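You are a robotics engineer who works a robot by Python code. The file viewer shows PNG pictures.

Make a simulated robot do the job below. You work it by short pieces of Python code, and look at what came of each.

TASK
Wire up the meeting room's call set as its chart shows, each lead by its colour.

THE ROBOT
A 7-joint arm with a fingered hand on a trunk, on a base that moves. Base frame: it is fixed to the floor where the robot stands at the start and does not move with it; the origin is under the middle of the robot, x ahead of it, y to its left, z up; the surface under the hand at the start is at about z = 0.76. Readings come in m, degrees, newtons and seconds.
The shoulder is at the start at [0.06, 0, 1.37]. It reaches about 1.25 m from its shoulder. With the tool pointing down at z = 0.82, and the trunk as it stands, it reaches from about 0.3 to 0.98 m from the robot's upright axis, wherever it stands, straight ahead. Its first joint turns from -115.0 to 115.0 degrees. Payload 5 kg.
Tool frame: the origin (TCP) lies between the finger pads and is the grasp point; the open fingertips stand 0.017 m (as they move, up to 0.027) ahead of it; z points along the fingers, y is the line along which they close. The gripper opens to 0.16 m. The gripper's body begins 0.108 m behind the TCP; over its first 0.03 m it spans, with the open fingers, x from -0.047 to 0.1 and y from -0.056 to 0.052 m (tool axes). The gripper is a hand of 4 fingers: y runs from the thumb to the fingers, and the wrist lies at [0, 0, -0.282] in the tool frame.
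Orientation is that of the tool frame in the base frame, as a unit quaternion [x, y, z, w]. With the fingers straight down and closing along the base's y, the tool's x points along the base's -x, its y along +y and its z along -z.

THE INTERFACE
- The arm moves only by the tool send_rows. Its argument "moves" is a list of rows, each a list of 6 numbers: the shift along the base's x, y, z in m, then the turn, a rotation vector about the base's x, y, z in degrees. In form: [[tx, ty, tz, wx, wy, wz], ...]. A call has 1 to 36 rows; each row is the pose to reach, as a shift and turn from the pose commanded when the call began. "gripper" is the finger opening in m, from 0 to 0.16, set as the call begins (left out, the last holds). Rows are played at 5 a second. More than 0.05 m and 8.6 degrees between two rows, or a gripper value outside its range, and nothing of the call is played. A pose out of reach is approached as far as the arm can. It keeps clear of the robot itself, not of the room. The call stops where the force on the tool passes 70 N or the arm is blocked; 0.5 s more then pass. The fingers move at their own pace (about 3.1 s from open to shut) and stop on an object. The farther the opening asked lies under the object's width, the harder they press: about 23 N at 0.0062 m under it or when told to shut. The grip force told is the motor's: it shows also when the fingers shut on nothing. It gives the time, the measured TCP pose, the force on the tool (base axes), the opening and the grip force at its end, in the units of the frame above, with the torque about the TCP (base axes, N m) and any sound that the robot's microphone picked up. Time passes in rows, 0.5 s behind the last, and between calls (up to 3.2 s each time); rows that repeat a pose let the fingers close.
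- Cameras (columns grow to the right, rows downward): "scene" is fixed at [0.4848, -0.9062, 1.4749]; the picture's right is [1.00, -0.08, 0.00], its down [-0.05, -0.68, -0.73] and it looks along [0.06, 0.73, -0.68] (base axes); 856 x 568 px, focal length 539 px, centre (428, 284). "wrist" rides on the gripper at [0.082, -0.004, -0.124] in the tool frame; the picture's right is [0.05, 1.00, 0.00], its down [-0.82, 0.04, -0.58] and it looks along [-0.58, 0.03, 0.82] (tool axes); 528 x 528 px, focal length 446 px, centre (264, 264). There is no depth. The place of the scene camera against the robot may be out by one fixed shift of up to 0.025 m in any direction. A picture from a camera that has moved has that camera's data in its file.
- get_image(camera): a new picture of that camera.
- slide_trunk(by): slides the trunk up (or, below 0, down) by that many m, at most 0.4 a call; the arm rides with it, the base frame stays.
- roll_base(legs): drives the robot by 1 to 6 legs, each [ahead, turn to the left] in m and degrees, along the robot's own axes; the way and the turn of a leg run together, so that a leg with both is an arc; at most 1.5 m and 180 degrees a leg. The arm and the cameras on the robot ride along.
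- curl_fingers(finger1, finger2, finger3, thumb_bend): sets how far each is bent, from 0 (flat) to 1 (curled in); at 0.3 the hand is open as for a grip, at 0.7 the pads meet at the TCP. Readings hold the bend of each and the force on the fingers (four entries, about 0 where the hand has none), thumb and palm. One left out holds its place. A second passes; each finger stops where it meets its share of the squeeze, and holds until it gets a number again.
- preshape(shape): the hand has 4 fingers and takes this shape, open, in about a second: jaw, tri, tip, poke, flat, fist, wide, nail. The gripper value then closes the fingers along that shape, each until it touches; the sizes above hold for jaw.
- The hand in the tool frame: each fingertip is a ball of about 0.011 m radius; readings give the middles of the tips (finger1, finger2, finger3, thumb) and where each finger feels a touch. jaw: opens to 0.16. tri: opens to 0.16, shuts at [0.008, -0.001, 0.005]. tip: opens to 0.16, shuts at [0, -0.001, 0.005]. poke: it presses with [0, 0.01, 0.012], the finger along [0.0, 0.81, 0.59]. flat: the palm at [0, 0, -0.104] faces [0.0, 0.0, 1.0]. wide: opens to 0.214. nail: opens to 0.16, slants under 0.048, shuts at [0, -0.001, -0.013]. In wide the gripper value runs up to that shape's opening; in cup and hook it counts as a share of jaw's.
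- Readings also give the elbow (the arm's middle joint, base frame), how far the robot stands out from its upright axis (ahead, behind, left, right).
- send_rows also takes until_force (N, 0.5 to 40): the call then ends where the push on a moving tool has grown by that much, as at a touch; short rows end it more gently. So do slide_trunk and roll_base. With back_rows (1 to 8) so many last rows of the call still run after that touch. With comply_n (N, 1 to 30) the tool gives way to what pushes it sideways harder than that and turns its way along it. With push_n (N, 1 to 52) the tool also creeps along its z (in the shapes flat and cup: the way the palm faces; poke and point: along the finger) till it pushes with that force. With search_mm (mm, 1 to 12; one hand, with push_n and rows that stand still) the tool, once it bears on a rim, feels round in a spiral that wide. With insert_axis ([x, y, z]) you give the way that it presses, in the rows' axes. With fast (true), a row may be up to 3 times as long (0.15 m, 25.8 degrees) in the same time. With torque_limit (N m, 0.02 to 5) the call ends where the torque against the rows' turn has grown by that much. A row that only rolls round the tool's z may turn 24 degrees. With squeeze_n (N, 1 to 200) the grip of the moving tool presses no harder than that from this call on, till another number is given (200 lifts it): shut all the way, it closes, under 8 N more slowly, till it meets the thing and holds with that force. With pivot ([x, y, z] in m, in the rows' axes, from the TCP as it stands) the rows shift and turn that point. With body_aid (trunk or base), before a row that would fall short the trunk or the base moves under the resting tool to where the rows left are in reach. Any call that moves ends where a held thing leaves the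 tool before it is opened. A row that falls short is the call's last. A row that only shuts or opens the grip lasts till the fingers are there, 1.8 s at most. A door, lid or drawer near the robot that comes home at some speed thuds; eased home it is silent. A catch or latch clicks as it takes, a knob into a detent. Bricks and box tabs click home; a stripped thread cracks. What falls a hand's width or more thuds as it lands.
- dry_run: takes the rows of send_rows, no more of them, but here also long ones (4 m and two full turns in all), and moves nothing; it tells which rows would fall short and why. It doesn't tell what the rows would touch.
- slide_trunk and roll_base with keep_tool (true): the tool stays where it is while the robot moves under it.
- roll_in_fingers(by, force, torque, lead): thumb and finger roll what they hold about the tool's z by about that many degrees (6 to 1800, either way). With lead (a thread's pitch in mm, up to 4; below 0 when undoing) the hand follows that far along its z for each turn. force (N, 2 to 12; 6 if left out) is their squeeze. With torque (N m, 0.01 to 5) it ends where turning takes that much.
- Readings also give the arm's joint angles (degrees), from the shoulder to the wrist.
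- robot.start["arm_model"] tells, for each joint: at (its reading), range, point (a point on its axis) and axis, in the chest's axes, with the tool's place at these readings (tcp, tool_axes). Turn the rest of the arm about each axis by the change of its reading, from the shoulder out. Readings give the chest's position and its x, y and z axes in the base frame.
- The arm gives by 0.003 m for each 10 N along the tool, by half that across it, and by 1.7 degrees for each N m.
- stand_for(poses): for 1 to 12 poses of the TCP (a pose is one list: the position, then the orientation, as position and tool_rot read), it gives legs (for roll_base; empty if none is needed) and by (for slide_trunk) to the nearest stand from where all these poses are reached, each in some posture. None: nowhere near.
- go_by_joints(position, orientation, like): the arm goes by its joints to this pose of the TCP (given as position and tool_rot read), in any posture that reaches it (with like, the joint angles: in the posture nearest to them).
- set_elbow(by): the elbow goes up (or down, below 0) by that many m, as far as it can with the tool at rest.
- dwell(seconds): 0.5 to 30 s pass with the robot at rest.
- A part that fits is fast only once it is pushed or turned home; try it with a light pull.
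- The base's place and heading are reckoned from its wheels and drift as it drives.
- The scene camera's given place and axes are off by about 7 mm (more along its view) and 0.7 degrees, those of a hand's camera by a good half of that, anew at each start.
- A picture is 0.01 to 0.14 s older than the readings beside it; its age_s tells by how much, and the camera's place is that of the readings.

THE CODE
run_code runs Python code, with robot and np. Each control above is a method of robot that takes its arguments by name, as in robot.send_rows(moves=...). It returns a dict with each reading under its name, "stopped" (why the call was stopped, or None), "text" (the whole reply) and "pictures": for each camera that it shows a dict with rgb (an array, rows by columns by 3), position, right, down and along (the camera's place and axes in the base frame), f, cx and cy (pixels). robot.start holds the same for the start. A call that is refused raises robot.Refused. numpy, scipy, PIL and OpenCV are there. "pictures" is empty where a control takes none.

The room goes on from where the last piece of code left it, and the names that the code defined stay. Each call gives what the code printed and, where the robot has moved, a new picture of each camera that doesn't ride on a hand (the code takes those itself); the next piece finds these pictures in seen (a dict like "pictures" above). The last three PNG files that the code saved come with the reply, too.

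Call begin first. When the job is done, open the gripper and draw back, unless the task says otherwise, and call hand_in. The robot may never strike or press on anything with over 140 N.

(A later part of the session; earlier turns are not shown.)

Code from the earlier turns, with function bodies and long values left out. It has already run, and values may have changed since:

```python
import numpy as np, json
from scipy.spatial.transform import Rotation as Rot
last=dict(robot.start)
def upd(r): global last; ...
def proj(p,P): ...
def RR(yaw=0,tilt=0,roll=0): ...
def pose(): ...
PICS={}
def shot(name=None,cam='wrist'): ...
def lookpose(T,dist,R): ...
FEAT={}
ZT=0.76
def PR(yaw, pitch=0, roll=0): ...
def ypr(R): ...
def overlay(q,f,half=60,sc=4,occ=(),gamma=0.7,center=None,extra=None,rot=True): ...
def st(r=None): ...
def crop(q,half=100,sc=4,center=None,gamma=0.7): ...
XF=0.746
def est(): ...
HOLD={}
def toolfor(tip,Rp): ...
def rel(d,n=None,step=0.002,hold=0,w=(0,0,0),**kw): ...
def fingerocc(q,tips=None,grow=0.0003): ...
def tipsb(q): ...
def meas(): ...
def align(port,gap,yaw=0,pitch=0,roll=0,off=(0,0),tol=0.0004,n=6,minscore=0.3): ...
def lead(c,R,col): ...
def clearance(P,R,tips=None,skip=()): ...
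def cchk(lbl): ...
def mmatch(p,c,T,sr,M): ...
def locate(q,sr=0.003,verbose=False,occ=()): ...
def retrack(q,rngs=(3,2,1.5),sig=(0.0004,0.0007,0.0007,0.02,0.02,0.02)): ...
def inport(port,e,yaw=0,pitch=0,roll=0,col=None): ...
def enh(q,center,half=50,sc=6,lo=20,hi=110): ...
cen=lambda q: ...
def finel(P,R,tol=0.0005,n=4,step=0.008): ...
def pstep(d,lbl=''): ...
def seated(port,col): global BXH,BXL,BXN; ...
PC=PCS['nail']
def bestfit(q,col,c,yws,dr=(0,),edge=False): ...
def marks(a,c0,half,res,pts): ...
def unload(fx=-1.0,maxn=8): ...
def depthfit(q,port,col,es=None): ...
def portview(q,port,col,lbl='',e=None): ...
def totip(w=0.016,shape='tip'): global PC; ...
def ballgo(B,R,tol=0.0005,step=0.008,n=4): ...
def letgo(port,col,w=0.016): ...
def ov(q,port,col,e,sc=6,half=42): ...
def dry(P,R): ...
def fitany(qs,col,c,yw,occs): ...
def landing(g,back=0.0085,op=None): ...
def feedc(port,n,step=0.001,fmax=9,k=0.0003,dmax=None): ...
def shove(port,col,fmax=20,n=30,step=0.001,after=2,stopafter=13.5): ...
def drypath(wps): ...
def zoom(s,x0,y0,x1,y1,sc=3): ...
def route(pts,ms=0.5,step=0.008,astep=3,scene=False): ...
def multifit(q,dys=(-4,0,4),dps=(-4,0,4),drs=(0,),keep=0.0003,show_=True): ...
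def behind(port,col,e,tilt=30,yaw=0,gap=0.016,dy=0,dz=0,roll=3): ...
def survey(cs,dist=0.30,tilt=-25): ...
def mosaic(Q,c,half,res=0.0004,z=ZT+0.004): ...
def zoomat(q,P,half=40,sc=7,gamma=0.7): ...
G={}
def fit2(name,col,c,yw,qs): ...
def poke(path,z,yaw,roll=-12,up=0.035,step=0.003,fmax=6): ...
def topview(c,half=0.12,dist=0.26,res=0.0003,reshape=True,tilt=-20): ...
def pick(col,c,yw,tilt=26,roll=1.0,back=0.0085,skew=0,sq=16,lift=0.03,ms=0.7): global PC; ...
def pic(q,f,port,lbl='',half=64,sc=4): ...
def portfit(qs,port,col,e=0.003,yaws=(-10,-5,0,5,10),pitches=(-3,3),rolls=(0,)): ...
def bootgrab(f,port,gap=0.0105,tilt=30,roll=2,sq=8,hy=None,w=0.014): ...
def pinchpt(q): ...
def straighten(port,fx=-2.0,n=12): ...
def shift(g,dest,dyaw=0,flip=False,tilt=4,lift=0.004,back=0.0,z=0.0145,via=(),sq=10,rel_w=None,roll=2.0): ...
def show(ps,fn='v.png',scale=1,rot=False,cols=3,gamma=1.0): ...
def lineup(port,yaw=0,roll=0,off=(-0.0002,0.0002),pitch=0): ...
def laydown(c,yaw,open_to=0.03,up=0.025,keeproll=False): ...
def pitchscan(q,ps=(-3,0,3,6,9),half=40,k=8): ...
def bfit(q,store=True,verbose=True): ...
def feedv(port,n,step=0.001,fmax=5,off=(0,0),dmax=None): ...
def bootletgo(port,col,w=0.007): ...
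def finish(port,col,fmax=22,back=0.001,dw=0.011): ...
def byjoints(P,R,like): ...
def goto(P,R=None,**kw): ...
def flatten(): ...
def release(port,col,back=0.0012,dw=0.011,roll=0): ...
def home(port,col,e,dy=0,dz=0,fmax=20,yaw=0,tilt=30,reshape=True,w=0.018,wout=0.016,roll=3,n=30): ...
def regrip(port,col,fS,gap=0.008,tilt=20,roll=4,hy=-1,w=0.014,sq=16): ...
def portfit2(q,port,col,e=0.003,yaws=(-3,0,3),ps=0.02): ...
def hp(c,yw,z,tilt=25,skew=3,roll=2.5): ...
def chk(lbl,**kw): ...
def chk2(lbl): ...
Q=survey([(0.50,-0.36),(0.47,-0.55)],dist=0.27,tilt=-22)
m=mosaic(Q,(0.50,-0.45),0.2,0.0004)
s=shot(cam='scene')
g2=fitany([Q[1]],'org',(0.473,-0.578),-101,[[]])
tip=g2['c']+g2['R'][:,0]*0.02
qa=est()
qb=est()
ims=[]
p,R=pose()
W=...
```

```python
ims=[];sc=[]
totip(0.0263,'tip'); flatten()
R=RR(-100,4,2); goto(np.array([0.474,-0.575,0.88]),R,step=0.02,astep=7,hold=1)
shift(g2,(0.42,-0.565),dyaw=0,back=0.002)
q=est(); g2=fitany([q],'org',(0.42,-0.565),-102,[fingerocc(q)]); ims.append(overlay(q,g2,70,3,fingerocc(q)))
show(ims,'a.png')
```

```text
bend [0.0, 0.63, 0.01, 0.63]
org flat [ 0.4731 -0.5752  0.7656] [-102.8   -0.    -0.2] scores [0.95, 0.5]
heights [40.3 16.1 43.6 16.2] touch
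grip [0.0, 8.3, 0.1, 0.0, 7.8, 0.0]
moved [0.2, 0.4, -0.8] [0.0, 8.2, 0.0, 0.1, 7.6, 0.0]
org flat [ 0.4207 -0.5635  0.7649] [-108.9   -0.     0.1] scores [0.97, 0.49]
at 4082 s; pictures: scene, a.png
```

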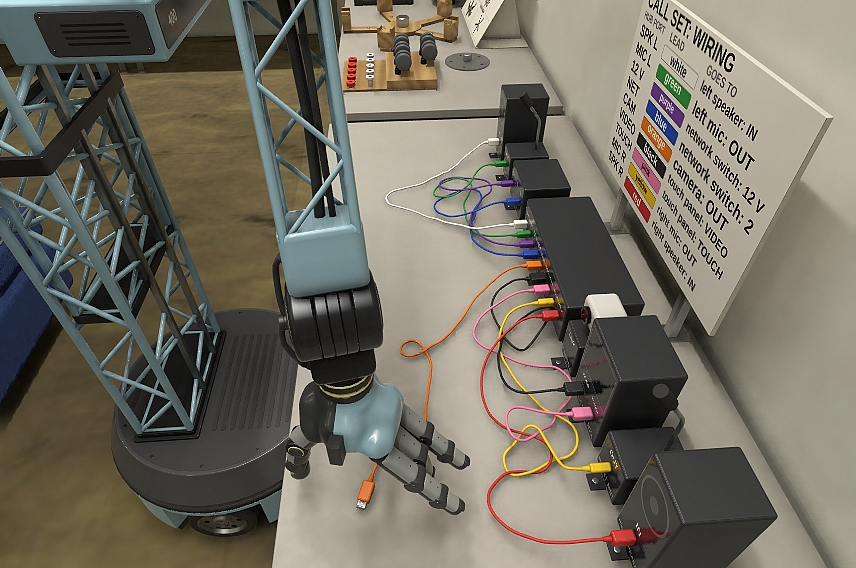

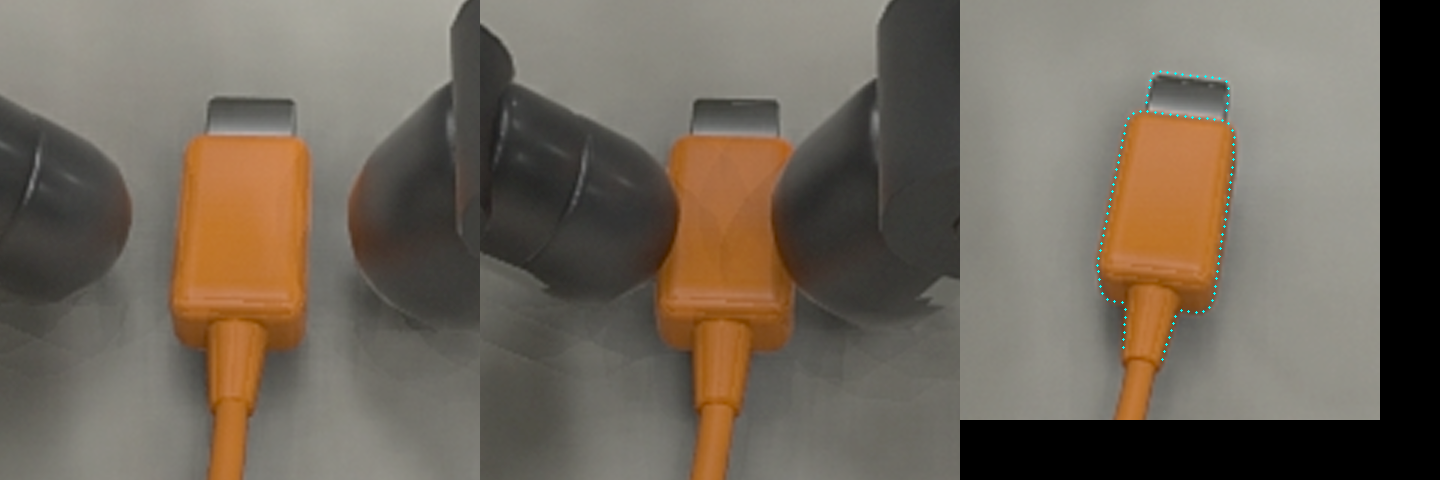

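```python
ims=[];sc=[]
rel([0,0,0.05],step=0.015)
totip(0.0263,'nail'); flatten()
yw=ypr(g2['R'])[0]
W=[hp(g2['c'],yw,0.84),hp(g2['c'],yw,0.771),hp((0.45,-0.58),-70,0.81),hp((0.54,-0.53),-20,0.85),hp((0.64,-0.41),5,0.86),hp((0.69,-0.364),4,0.83),hp((0.71,-0.364),2,0.80)]
drypath(W)
R=RR(yw+3,25,2.5)
goto(np.r_[g2['c'][:2],0.84]-R@PC,R,step=0.02,hold=1)
pick('org',g2['c'],yw,tilt=25,skew=3,roll=2.5,back=0.008,sq=18,lift=0.012)
flatten(); st()
f=multifit(est())
show(ims,'a.png')
```

```text
bend [0.01, 0.69, 0.01, 0.54]
every row is in reach
fingertips at the last pose, as now bent (base frame): [[0.668, -0.242, 0.795], [0.705, -0.341, 0.801], [0.722, -0.238, 0.821], [0.709, -0.39, 0.8]]
org flat [ 0.4207 -0.5646  0.7657] [-109.2   -0.    -0.1] scores [0.94, 0.52]
heights [ 9.2 13.9 33.8 13.4] [0.8, 0.0, 0.0, 0.0, 2.7, 0.0] [-1.4, 0.1, 3.9]
org [ 0.4199 -0.5646  0.7658] [-109.3   -0.    -0.1] rms 0.25 127
balls in plug [[-7.7, 22.4, 8.2], [-6.1, -27.0, 7.5]]
shut [4.0, 14.4, 0.0, 0.0, 14.2, 0.1] 0.0113
inhand tip [ 0.4126 -0.5868  0.7773] ypr [-108.9    0.1    0.3] rel hand [ -2.8 -24.8  -3.6] balls in plug [[-7.0, 17.3, 7.9], [-6.7, -17.1, 8.9]] rms 0.25 65
lift [-0.09, 0.07, 0.11] [0.0, 15.1, 0.0, 0.0, 14.8, 0.0]
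bend [0.01, 0.73, 0.0, 0.57]
t 4106.7 pos [0.422, -0.5652, 0.7733] F [0.08, 0.02, -0.35] w 0.1335 gf 14.4 ff [0.0, 15.2, 0.0, 0.1, 14.9, 0.0] tips [-0.0003, 0.0156, -0.0119] [-0.0003, -0.0187, -0.0147] b [0.01, 0.73, 0.0, 0.57] | touch: [-, [0.0007, 0.0074, -0.0127], -, [0.0014, -0.0102, -0.0131]]
   0.937 0.24 [ 0.4198 -0.5654  0.7772] [-108.8    0.     0.4]
   0.936 0.23 [ 0.4198 -0.5654  0.7772] [-108.6   -0.1    0.6]
   0.936 0.24 [ 0.4198 -0.5654  0.7773] [-108.8   -0.1    0.4]
   0.936 0.24 [ 0.4198 -0.5654  0.7772] [-108.9    0.     0.3]
tip [ 0.4125 -0.5869  0.7772] rel hand [ -2.7 -24.9  -3.5] balls [[-6.9, 17.3, 7.8], [-6.7, -17.1, 8.9]]
at 4107 s; pictures: scene, a.png
```

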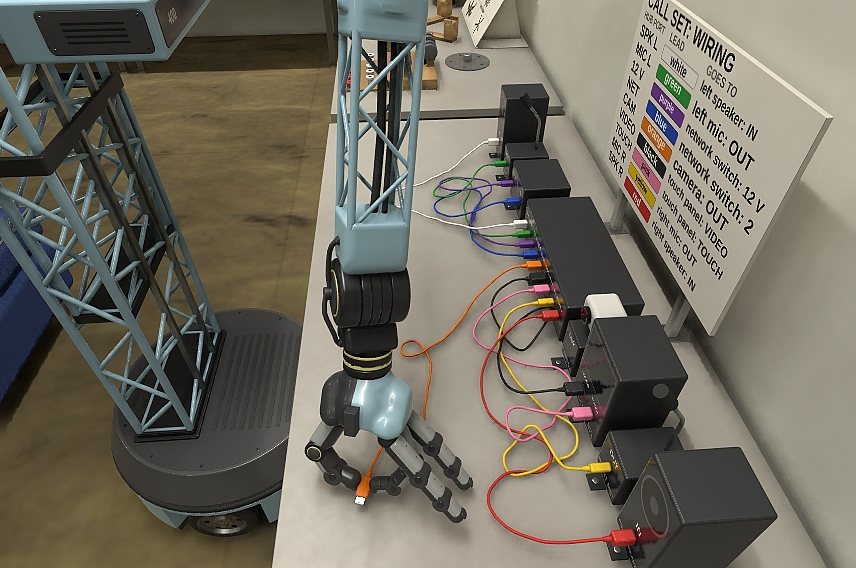

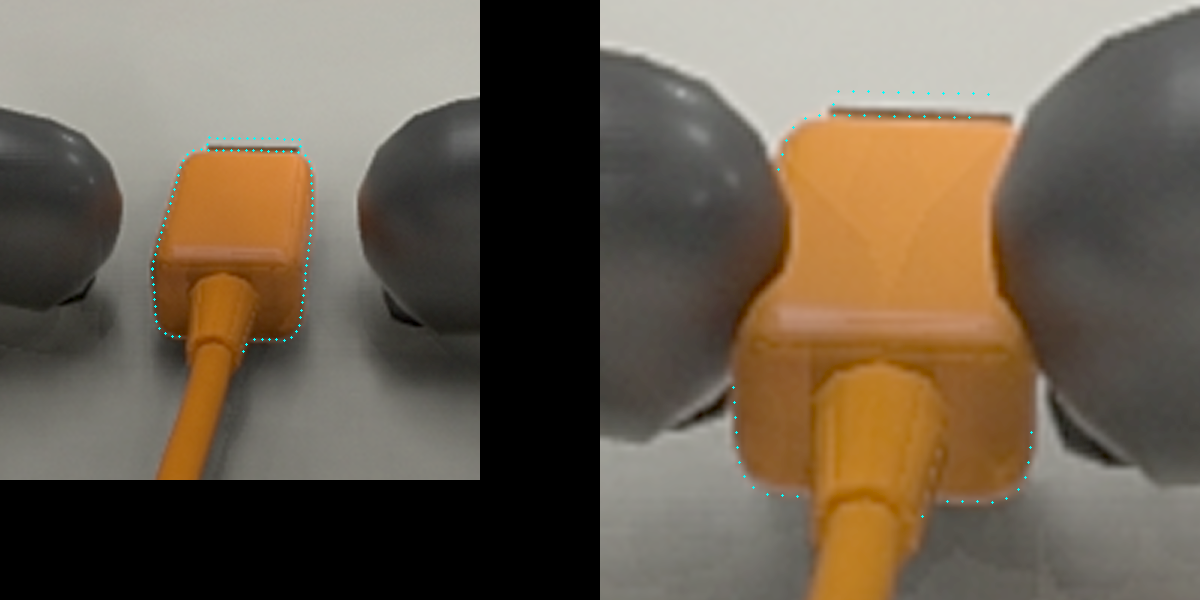

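```python
ims=[];sc=[]
route([((0.42,-0.585,0.81),-90),((0.46,-0.575,0.83),-45),((0.54,-0.52,0.85),-5),((0.63,-0.44,0.86),8),((0.70,-0.375,0.85),5),((0.722,-0.364,0.815),4)],scene=True)
q=locate(est(),verbose=True); f=multifit(q,dps=(-3,0,3))
show(ims,'a.png',cols=4); show([s['rgb'][200:568,280:700] for s in sc[1::1]],'b.png',scale=1.5,cols=3)
```

```text
-90 0.93 [0.7, 0.4, 0.0] 15.0 [-0.0001, 0.0069, -0.0118] [0.001, -0.0097, -0.0114]
-45 0.92 [1.3, 1.4, -0.7] 14.9 [0.0012, 0.0067, -0.0123] [0.0011, -0.0108, -0.0126]
-5 0.78 [0.7, 0.7, 0.7] 14.5 [0.0006, 0.0077, -0.0117] [0.0006, -0.0102, -0.012]
8 0.93 [0.1, -0.3, -0.3] 14.4 [0.0008, 0.0068, -0.0121] [0.0009, -0.0102, -0.0122]
5 0.8 [-0.5, -0.4, 0.3] 14.3 [0.0006, 0.0075, -0.0121] [0.0001, -0.0094, -0.0127]
4 0.81 [-0.7, 0.0, 0.2] 14.3 [0.0012, 0.0073, -0.0121] [0.0005, -0.0095, -0.0116]
locate [('l_CAM', 0.94)] d [-0.1 -0.3 -0.2] [ 0.  0. -0.] res 0.06
   0.919 0.28 [ 0.7003 -0.3642  0.8158] [4.1 0.3 1.1]
   0.913 0.27 [ 0.7003 -0.3641  0.8158] [4.5 0.2 1.1]
   0.91 0.28 [ 0.7004 -0.3641  0.8157] [4.4 0.4 1.1]
   0.906 0.27 [ 0.7004 -0.3642  0.8157] [3.9 0.5 1.1]
tip [ 0.7229 -0.3626  0.8159] rel hand [ -2.8 -24.6  -2.2] balls [[-7.0, 15.9, 7.9], [-6.4, -16.9, 9.6]]
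at 4124 s; pictures: scene, a.png, b.png
```

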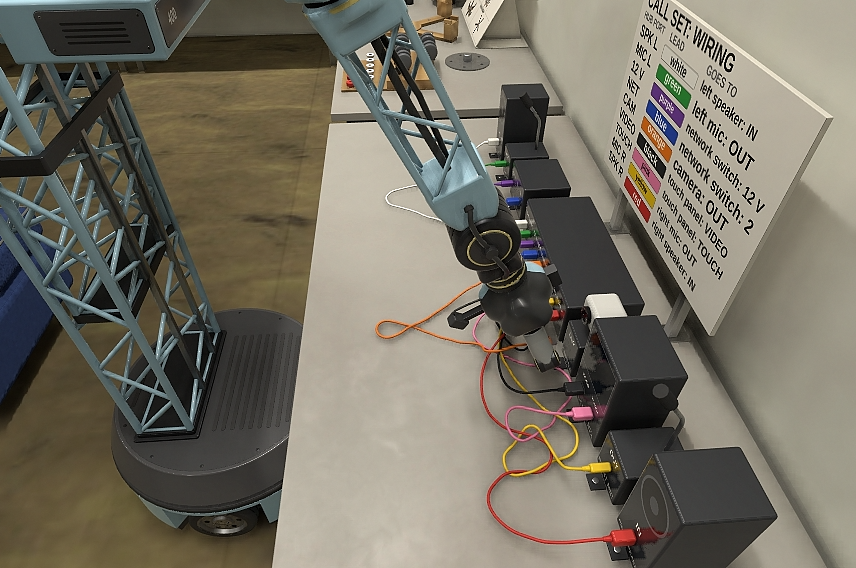

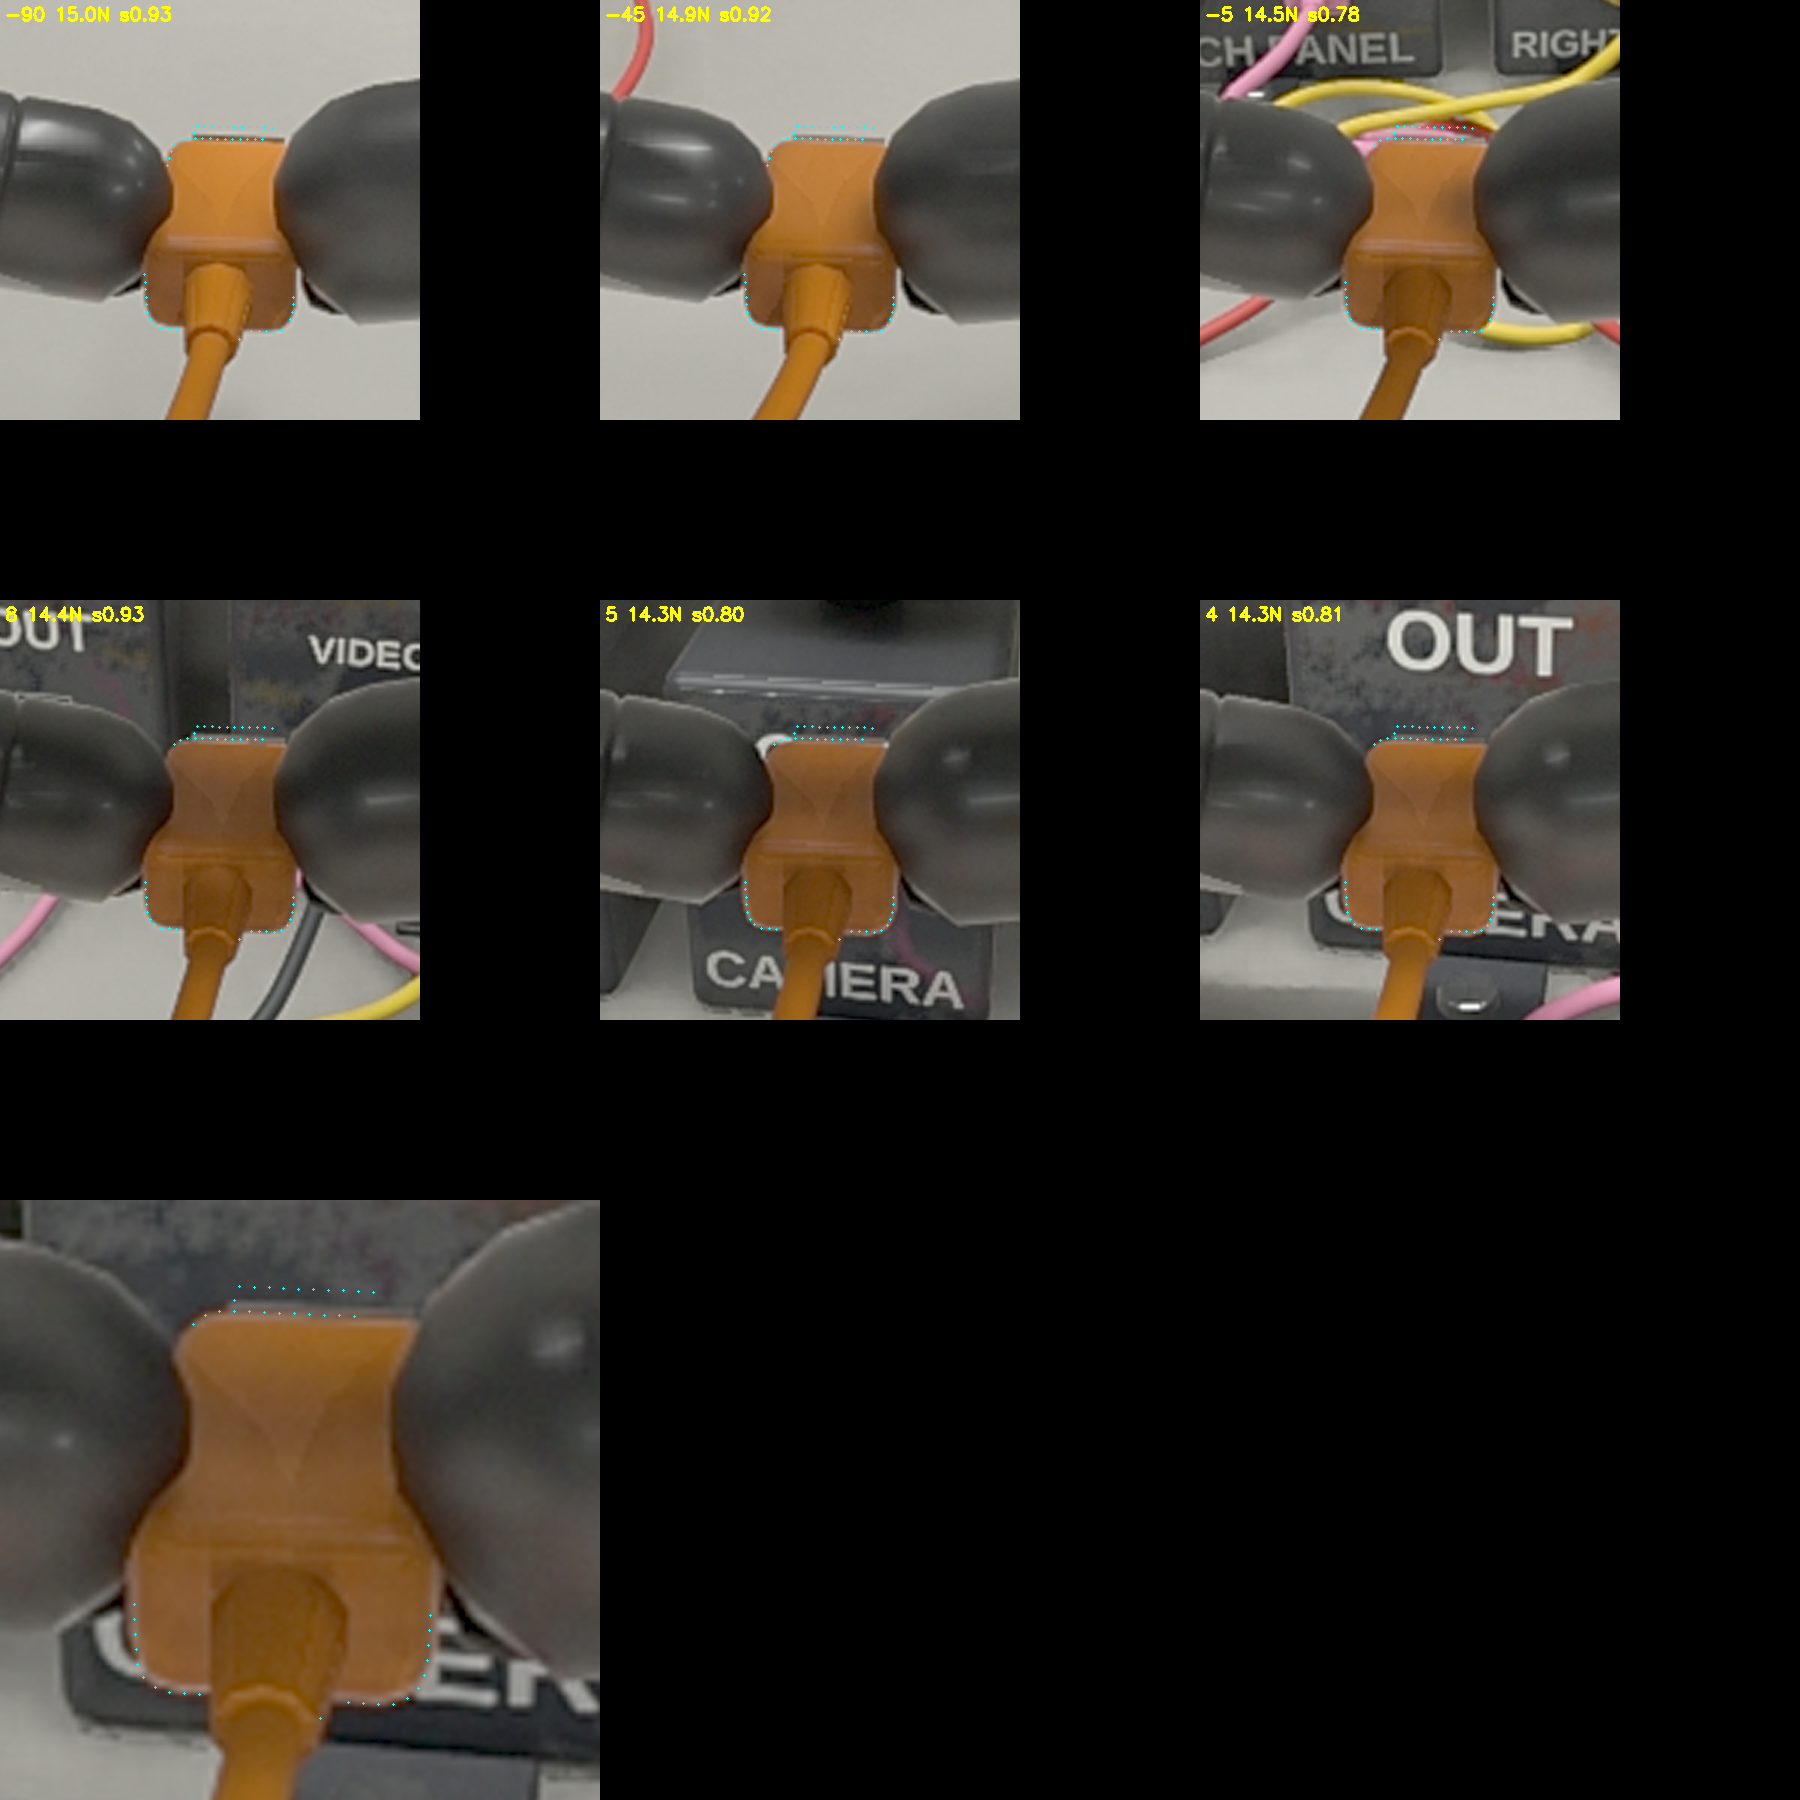

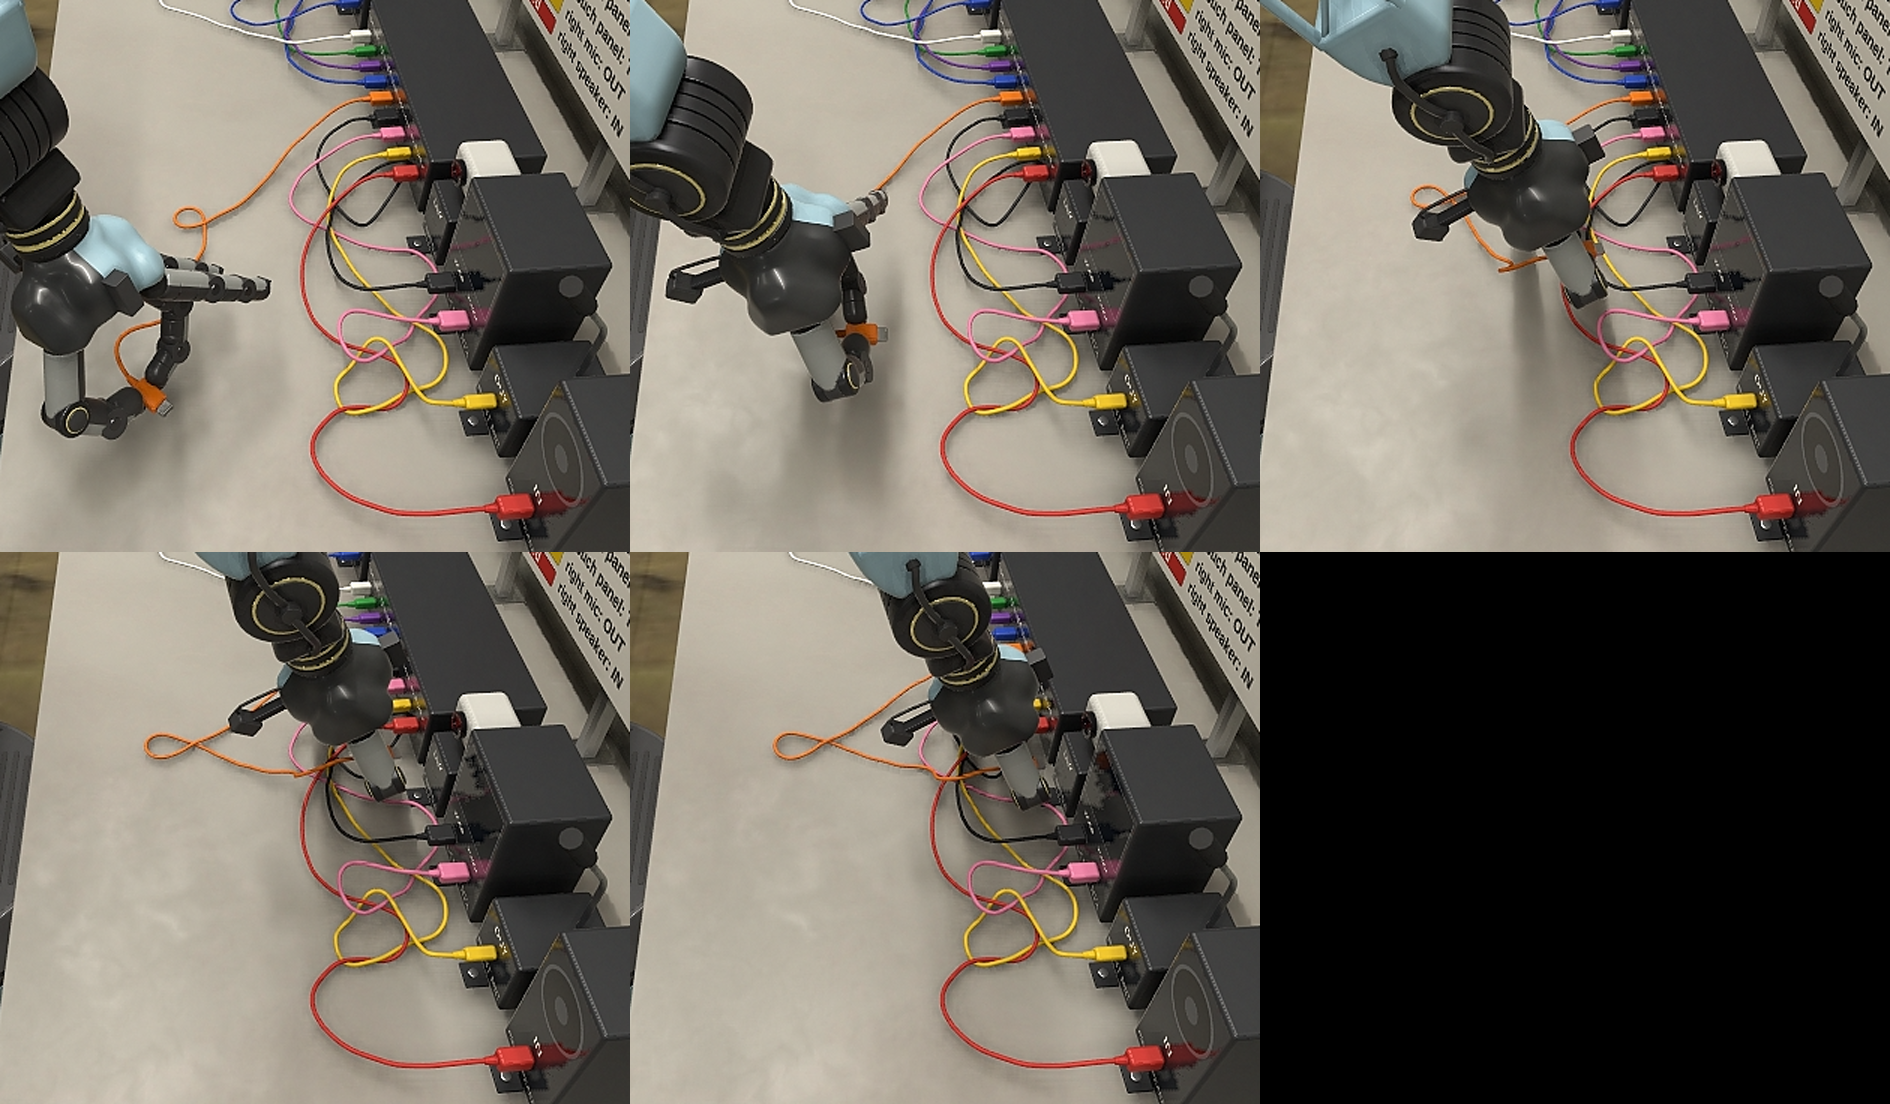

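```python
ims=[];sc=[]
X=FEAT['CAM']['X']
align('CAM',0.012,yaw=3,off=(0,0.007),n=2,tol=0.002); align('CAM',0.005,yaw=3,off=(0,0.007),n=2,tol=0.001)
log=[]
for i in range(14):
    r=rel([0.0008,0,0],n=1,hold=4); q,f=meas(); e=(lead(f['c'],f['R'],'org')-XF)*1000; log.append((e,r['mean force'][0]))
    print(round(e,1),r['mean force'],r['finger forces'][1:5],round(f['score'],2))
    if r['mean force'][0]<-2.2: break
assert r['mean force'][0]<-2.2 and r['finger forces'][2]<0.4
d=f['tip']-q['position']; d/=d[0]; sh=d*(0.00012*abs(r['mean force'][0])-e/1000); HOLD['c']=HOLD['c']+q['Rt'].T@sh; print('shift',np.round(sh*1000,1))
rel([-0.004,0,0],step=0.002,hold=2)
multifit(locate(est()),dys=(-2,0,2),dps=(-2,0,2),keep=0.0001)
q,f=align('CAM',0.006,yaw=2,pitch=0,off=(0,0.0007),n=3,tol=0.001)
q,f=align('CAM',0.002,yaw=2,pitch=0,off=(0,0.0007),n=6,tol=0.0004); pic(q,f,'CAM','al')
P,R=toolfor(X+[0.0045,0,0.0006],PR(2,0,0)); print(clearance(P,R))
q,f=feedv('CAM',8,fmax=4,off=(0,0.0007))
show(ims,'a.png')
```

```text
align 1 [-1.  -0.5  1.2] [ 0.1  0.1 -0.1] score 0.9
 align 1 [ 1.6 -0.3 -0. ] [ 0.1  0.  -0.1] score 0.9
-6.4 [0.45, -0.09, 0.04] [14.3, 0.0, 0.0, 14.0] 0.9
-5.3 [-0.26, -0.09, -0.21] [14.4, 0.0, 0.0, 13.9] 0.9
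-4.4 [-0.05, -0.23, -0.08] [14.2, 0.0, 0.0, 14.0] 0.9
-2.5 [-0.2, -0.11, -0.32] [14.3, 0.1, 0.0, 13.9] 0.9
-1.7 [-0.06, 0.12, 0.0] [14.2, 0.0, 0.0, 13.9] 0.9
-0.8 [-0.02, -0.01, -0.24] [14.3, 0.0, 0.0, 14.0] 0.9
-0.1 [-0.3, -0.32, -0.22] [14.2, 0.1, 0.1, 13.9] 0.89
0.4 [-0.03, 0.02, -0.13] [14.3, 0.0, 0.1, 13.9] 0.89
0.9 [-1.73, 0.32, 0.1] [14.7, 0.0, 0.0, 13.9] 0.86
0.9 [-2.12, 0.12, 0.02] [14.7, 0.0, 0.1, 13.9] 0.84
1.0 [-3.32, 0.65, -0.02] [15.1, 0.0, 0.0, 13.9] 0.82
shift [-0.6 -0.1  0.3]
   0.917 0.25 [ 0.7221 -0.3665  0.8065] [ 3.6 -0.8 -0.6]
   0.912 0.26 [ 0.7221 -0.3665  0.8065] [ 3.5 -0.7 -0.6]
   0.911 0.27 [ 0.7221 -0.3665  0.8065] [ 3.4 -0.6 -0.4]
   0.91 0.26 [ 0.7221 -0.3665  0.8065] [ 3.4 -0.7 -0.6]
tip [ 0.7447 -0.3651  0.8062] rel hand [ -2.3 -25.5  -2.5] balls [[-6.7, 16.0, 7.4], [-6.1, -16.8, 9.0]]
 align 1 [ 1.4  0.2 -0.5] [ 0.  -0.2  0. ] score 0.92
 align 1 [-1.4 -0.3  0. ] [-0.  -0.2  0.1] score 0.94
(-0.0026, 'f3', 'HUB')
depth 0.5 dy 0.1 dz 0.4 [-0.54, 0.03, -0.12] [14.8, 0.0, 0.1, 14.1] score 0.92  
depth 0.5 dy 0.1 dz 0.4 [-0.37, 0.18, -0.54] [14.6, 0.1, 0.1, 14.1] score 0.92  
depth 1.4 dy 0.5 dz 0.4 [-1.78, -0.25, 0.31] [14.8, 0.1, 0.0, 14.1] score 0.92  
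depth 1.8 dy 0.4 dz 0.5 [-2.44, 0.54, 0.33] [14.9, 0.0, 0.0, 14.3] score 0.89  
depth 2.0 dy 0.2 dz 0.8 [-4.14, -0.02, -0.15] [15.0, 0.4, 0.0, 14.3] score 0.87  
depth 2.4 dy 0.1 dz 0.8 [-5.24, 0.79, 0.63] [15.1, 0.7, 0.0, 14.2] score 0.87
at 4148 s; pictures: scene, a.png
```

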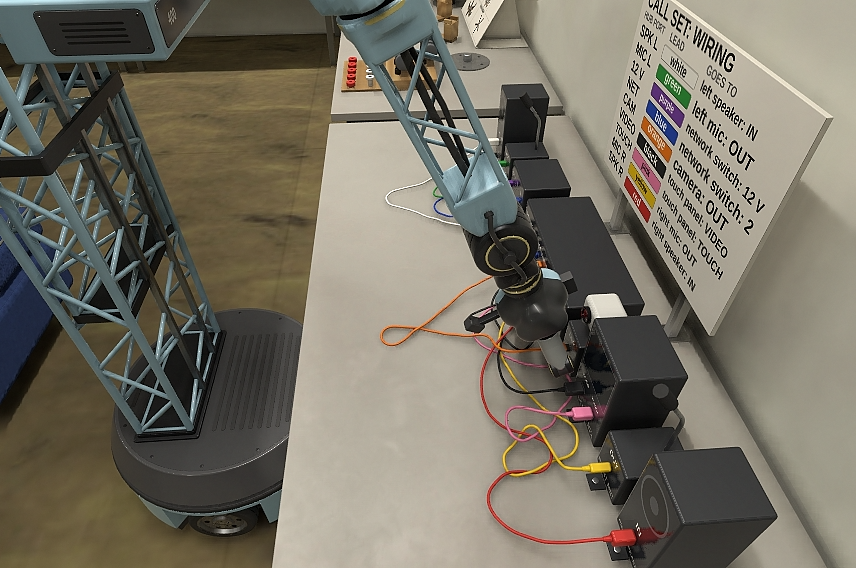

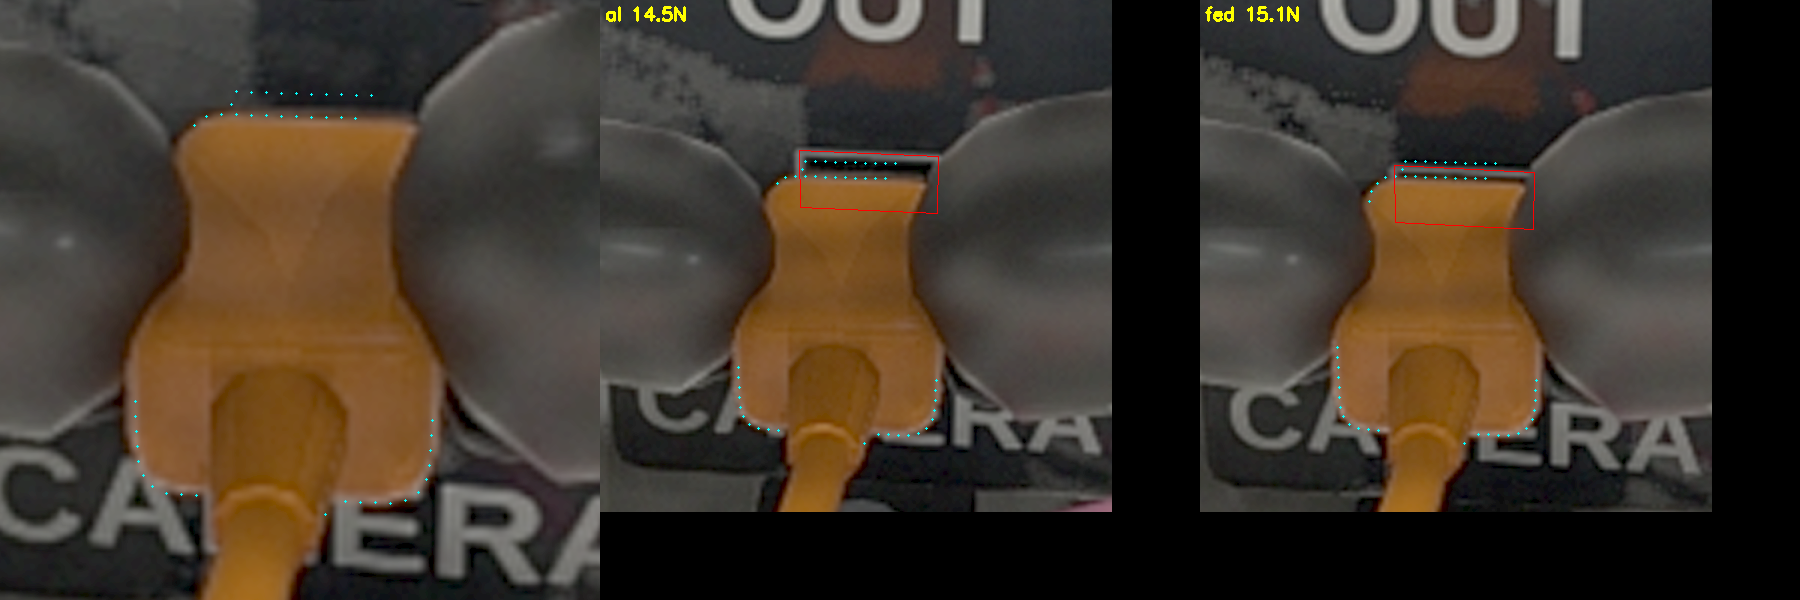

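```python
ims=[];sc=[]
q,f=meas(); w=np.array([0,0,1.5]); Rw=Rot.from_rotvec(w,degrees=True).as_matrix(); d=f['tip']-Rw@(f['tip']-q['Pt'])-q['Pt']
r=rel(d,w=w,n=3,hold=3); print(r['mean force'],r['finger forces'])
q,f=feedv('CAM',5,step=0.0009,fmax=6.8,off=(0,0.0007))
f=portfit([q],'CAM','org',e=0.004,yaws=(1,4),pitches=(-2,2))
print('f3x',tipsb(q)[2][0]+0.011)
show(ims,'a.png')
```

```text
[-4.92, 0.2, 1.17] [0.0, 15.4, 0.0, 0.1, 14.7, 0.0]
depth 3.3 dy 0.4 dz 1.0 [-4.83, 0.04, 1.62] [15.4, 0.0, 0.0, 14.8] score 0.81  
depth 4.1 dy -0.0 dz -0.0 [-6.5, 0.35, 1.75] [16.2, 0.0, 0.0, 15.1] score 0.90  
depth 4.2 dy -0.1 dz 1.2 [-6.79, 1.16, 1.31] [16.4, 0.1, 0.1, 14.5] score 0.74  
depth 4.9 dy -0.4 dz 1.0 [-8.51, 1.43, 1.09] [17.0, 0.1, 0.0, 14.9] score 0.72  
portfit depth 4.8 ypr [ 4.1 -0.4 -0.5] boot end [-41.1  -3.3   0.8] score 0.90
f3x 0.7456371438256565
at 4153 s; pictures: scene, a.png
```

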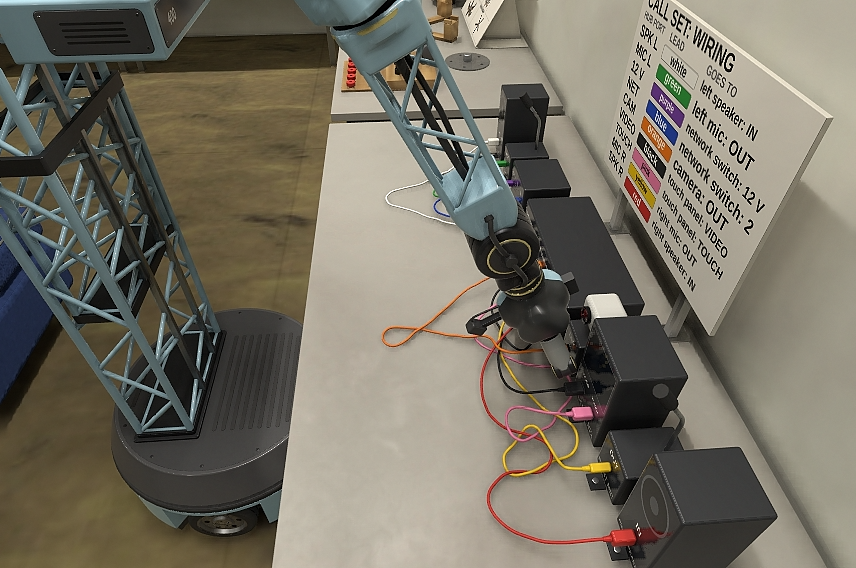

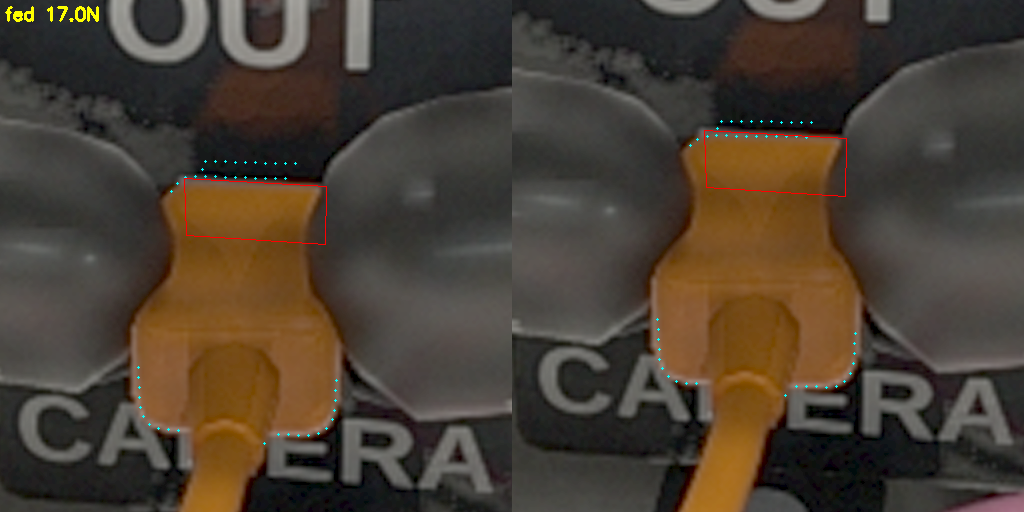

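```python
ims=[];sc=[]
e,s=release('CAM','org',back=0.0024,dw=0.011)
q=locate(est()); fS=portfit([q],'CAM','org',e=0.004,yaws=(-3,0,3,6),pitches=(-2,2,6))
show(ims,'a.png')
```

```text
opened [-1.81, 0.48, 0.72] [0.0, 0.0, 1.4, 0.0, 0.0, 0.0]
released depth 5.0 score 0.57
portfit depth 3.2 ypr [ 2.8 -2.2 -1.6] boot end [-42.7  -2.1   2.3] score 0.93
at 4159 s; pictures: scene, a.png
```

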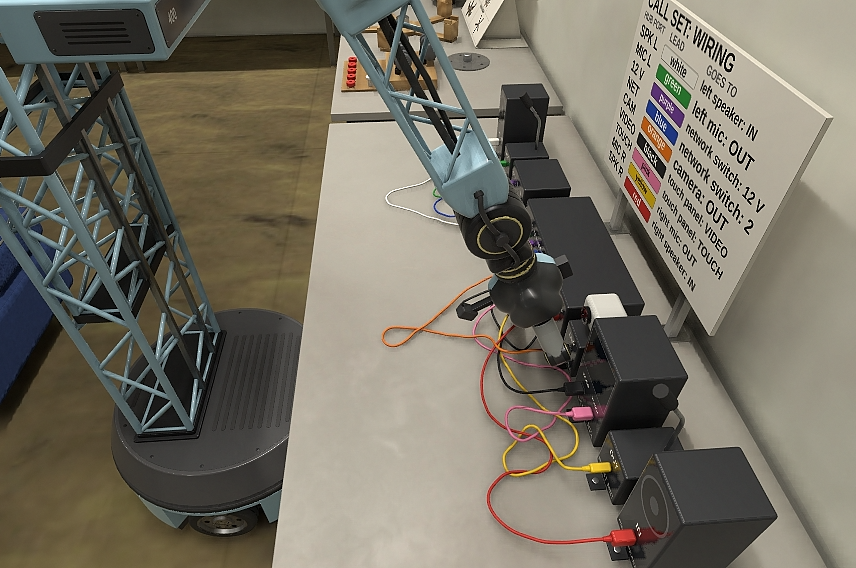

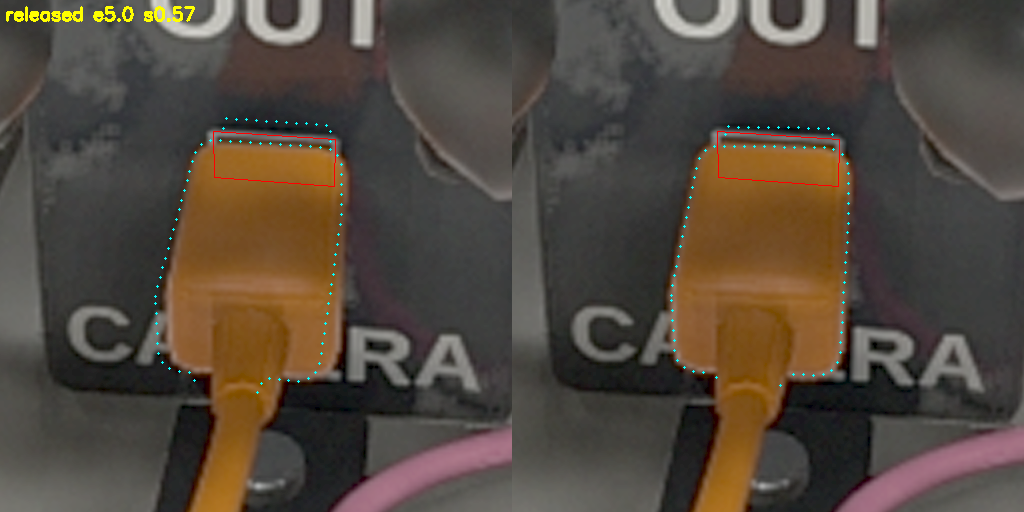

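```python
ims=[];sc=[]
p,_=pose(); goto(np.array([min(p[0],0.675),p[1],max(p[2],0.85)]),step=0.012); totip(0.014); flatten()
R=RR(1,26,4)
goto(fS['rear']+[-0.016,0,0.026]-R@PC,R,step=0.008,hold=3)
q=locate(est()); f=portfit([q],'CAM','org',e=0.004,yaws=(0,3,6),pitches=(-2,2)); f2=portfit2(q,'CAM','org',yaws=(0,3,6))
u=f2['R'][:,0].copy(); u[2]=0
B=f2['rear']-u*0.0085; B[2]=X[2]-0.0002
goto(B-u*0.005+[0,0,0.014]-R@PC,R,step=0.006,astep=2); goto(B-u*0.004+[0,0,0.004]-R@PC,R,step=0.004)
q=ballgo(B,R,step=0.003); st()
f2=portfit2(q,'CAM','org',yaws=(0,3,6)); print(np.round((pinchpt(q)-X)*1000,1))
a=overlay(q,f2,48,6,fingerocc(q),center=proj(q,f2['rear']),gamma=0.55,extra=[(proj(q,tipsb(q)[[1,3]]),(0,255,0))]); ims.append(a)
show(ims,'a.png')
```

```text
bend [0.02, 0.67, 0.01, 0.67]
portfit depth 4.3 ypr [ 2.7 -0.4 -1.6] boot end [-41.7  -2.    0.8] score 0.93
fit2 depth 4.8 [ 2.8 -0.1 -0.1] score 0.90 balls [[-16.2, 17.1, 26.6], [-16.8, -19.8, 26.0]]
t 4180.6 pos [0.7041, -0.366, 0.8044] F [-0.02, 0.13, 0.03] w 0.1322 gf 0.1 ff [0.0, 0.0, 0.0, 0.0, 0.1, 0.1] tips [0.0007, 0.0168, 0.0055] [-0.0005, -0.0201, 0.0039] b [0.02, 0.67, 0.01, 0.67] | 
fit2 depth 4.7 [ 2.9 -0.1  0. ] score 0.88 balls [[-7.7, 18.2, -0.4], [-8.7, -18.7, -0.8]]
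[-39.4  -1.6  -0.2]
at 4181 s; pictures: scene, a.png
```

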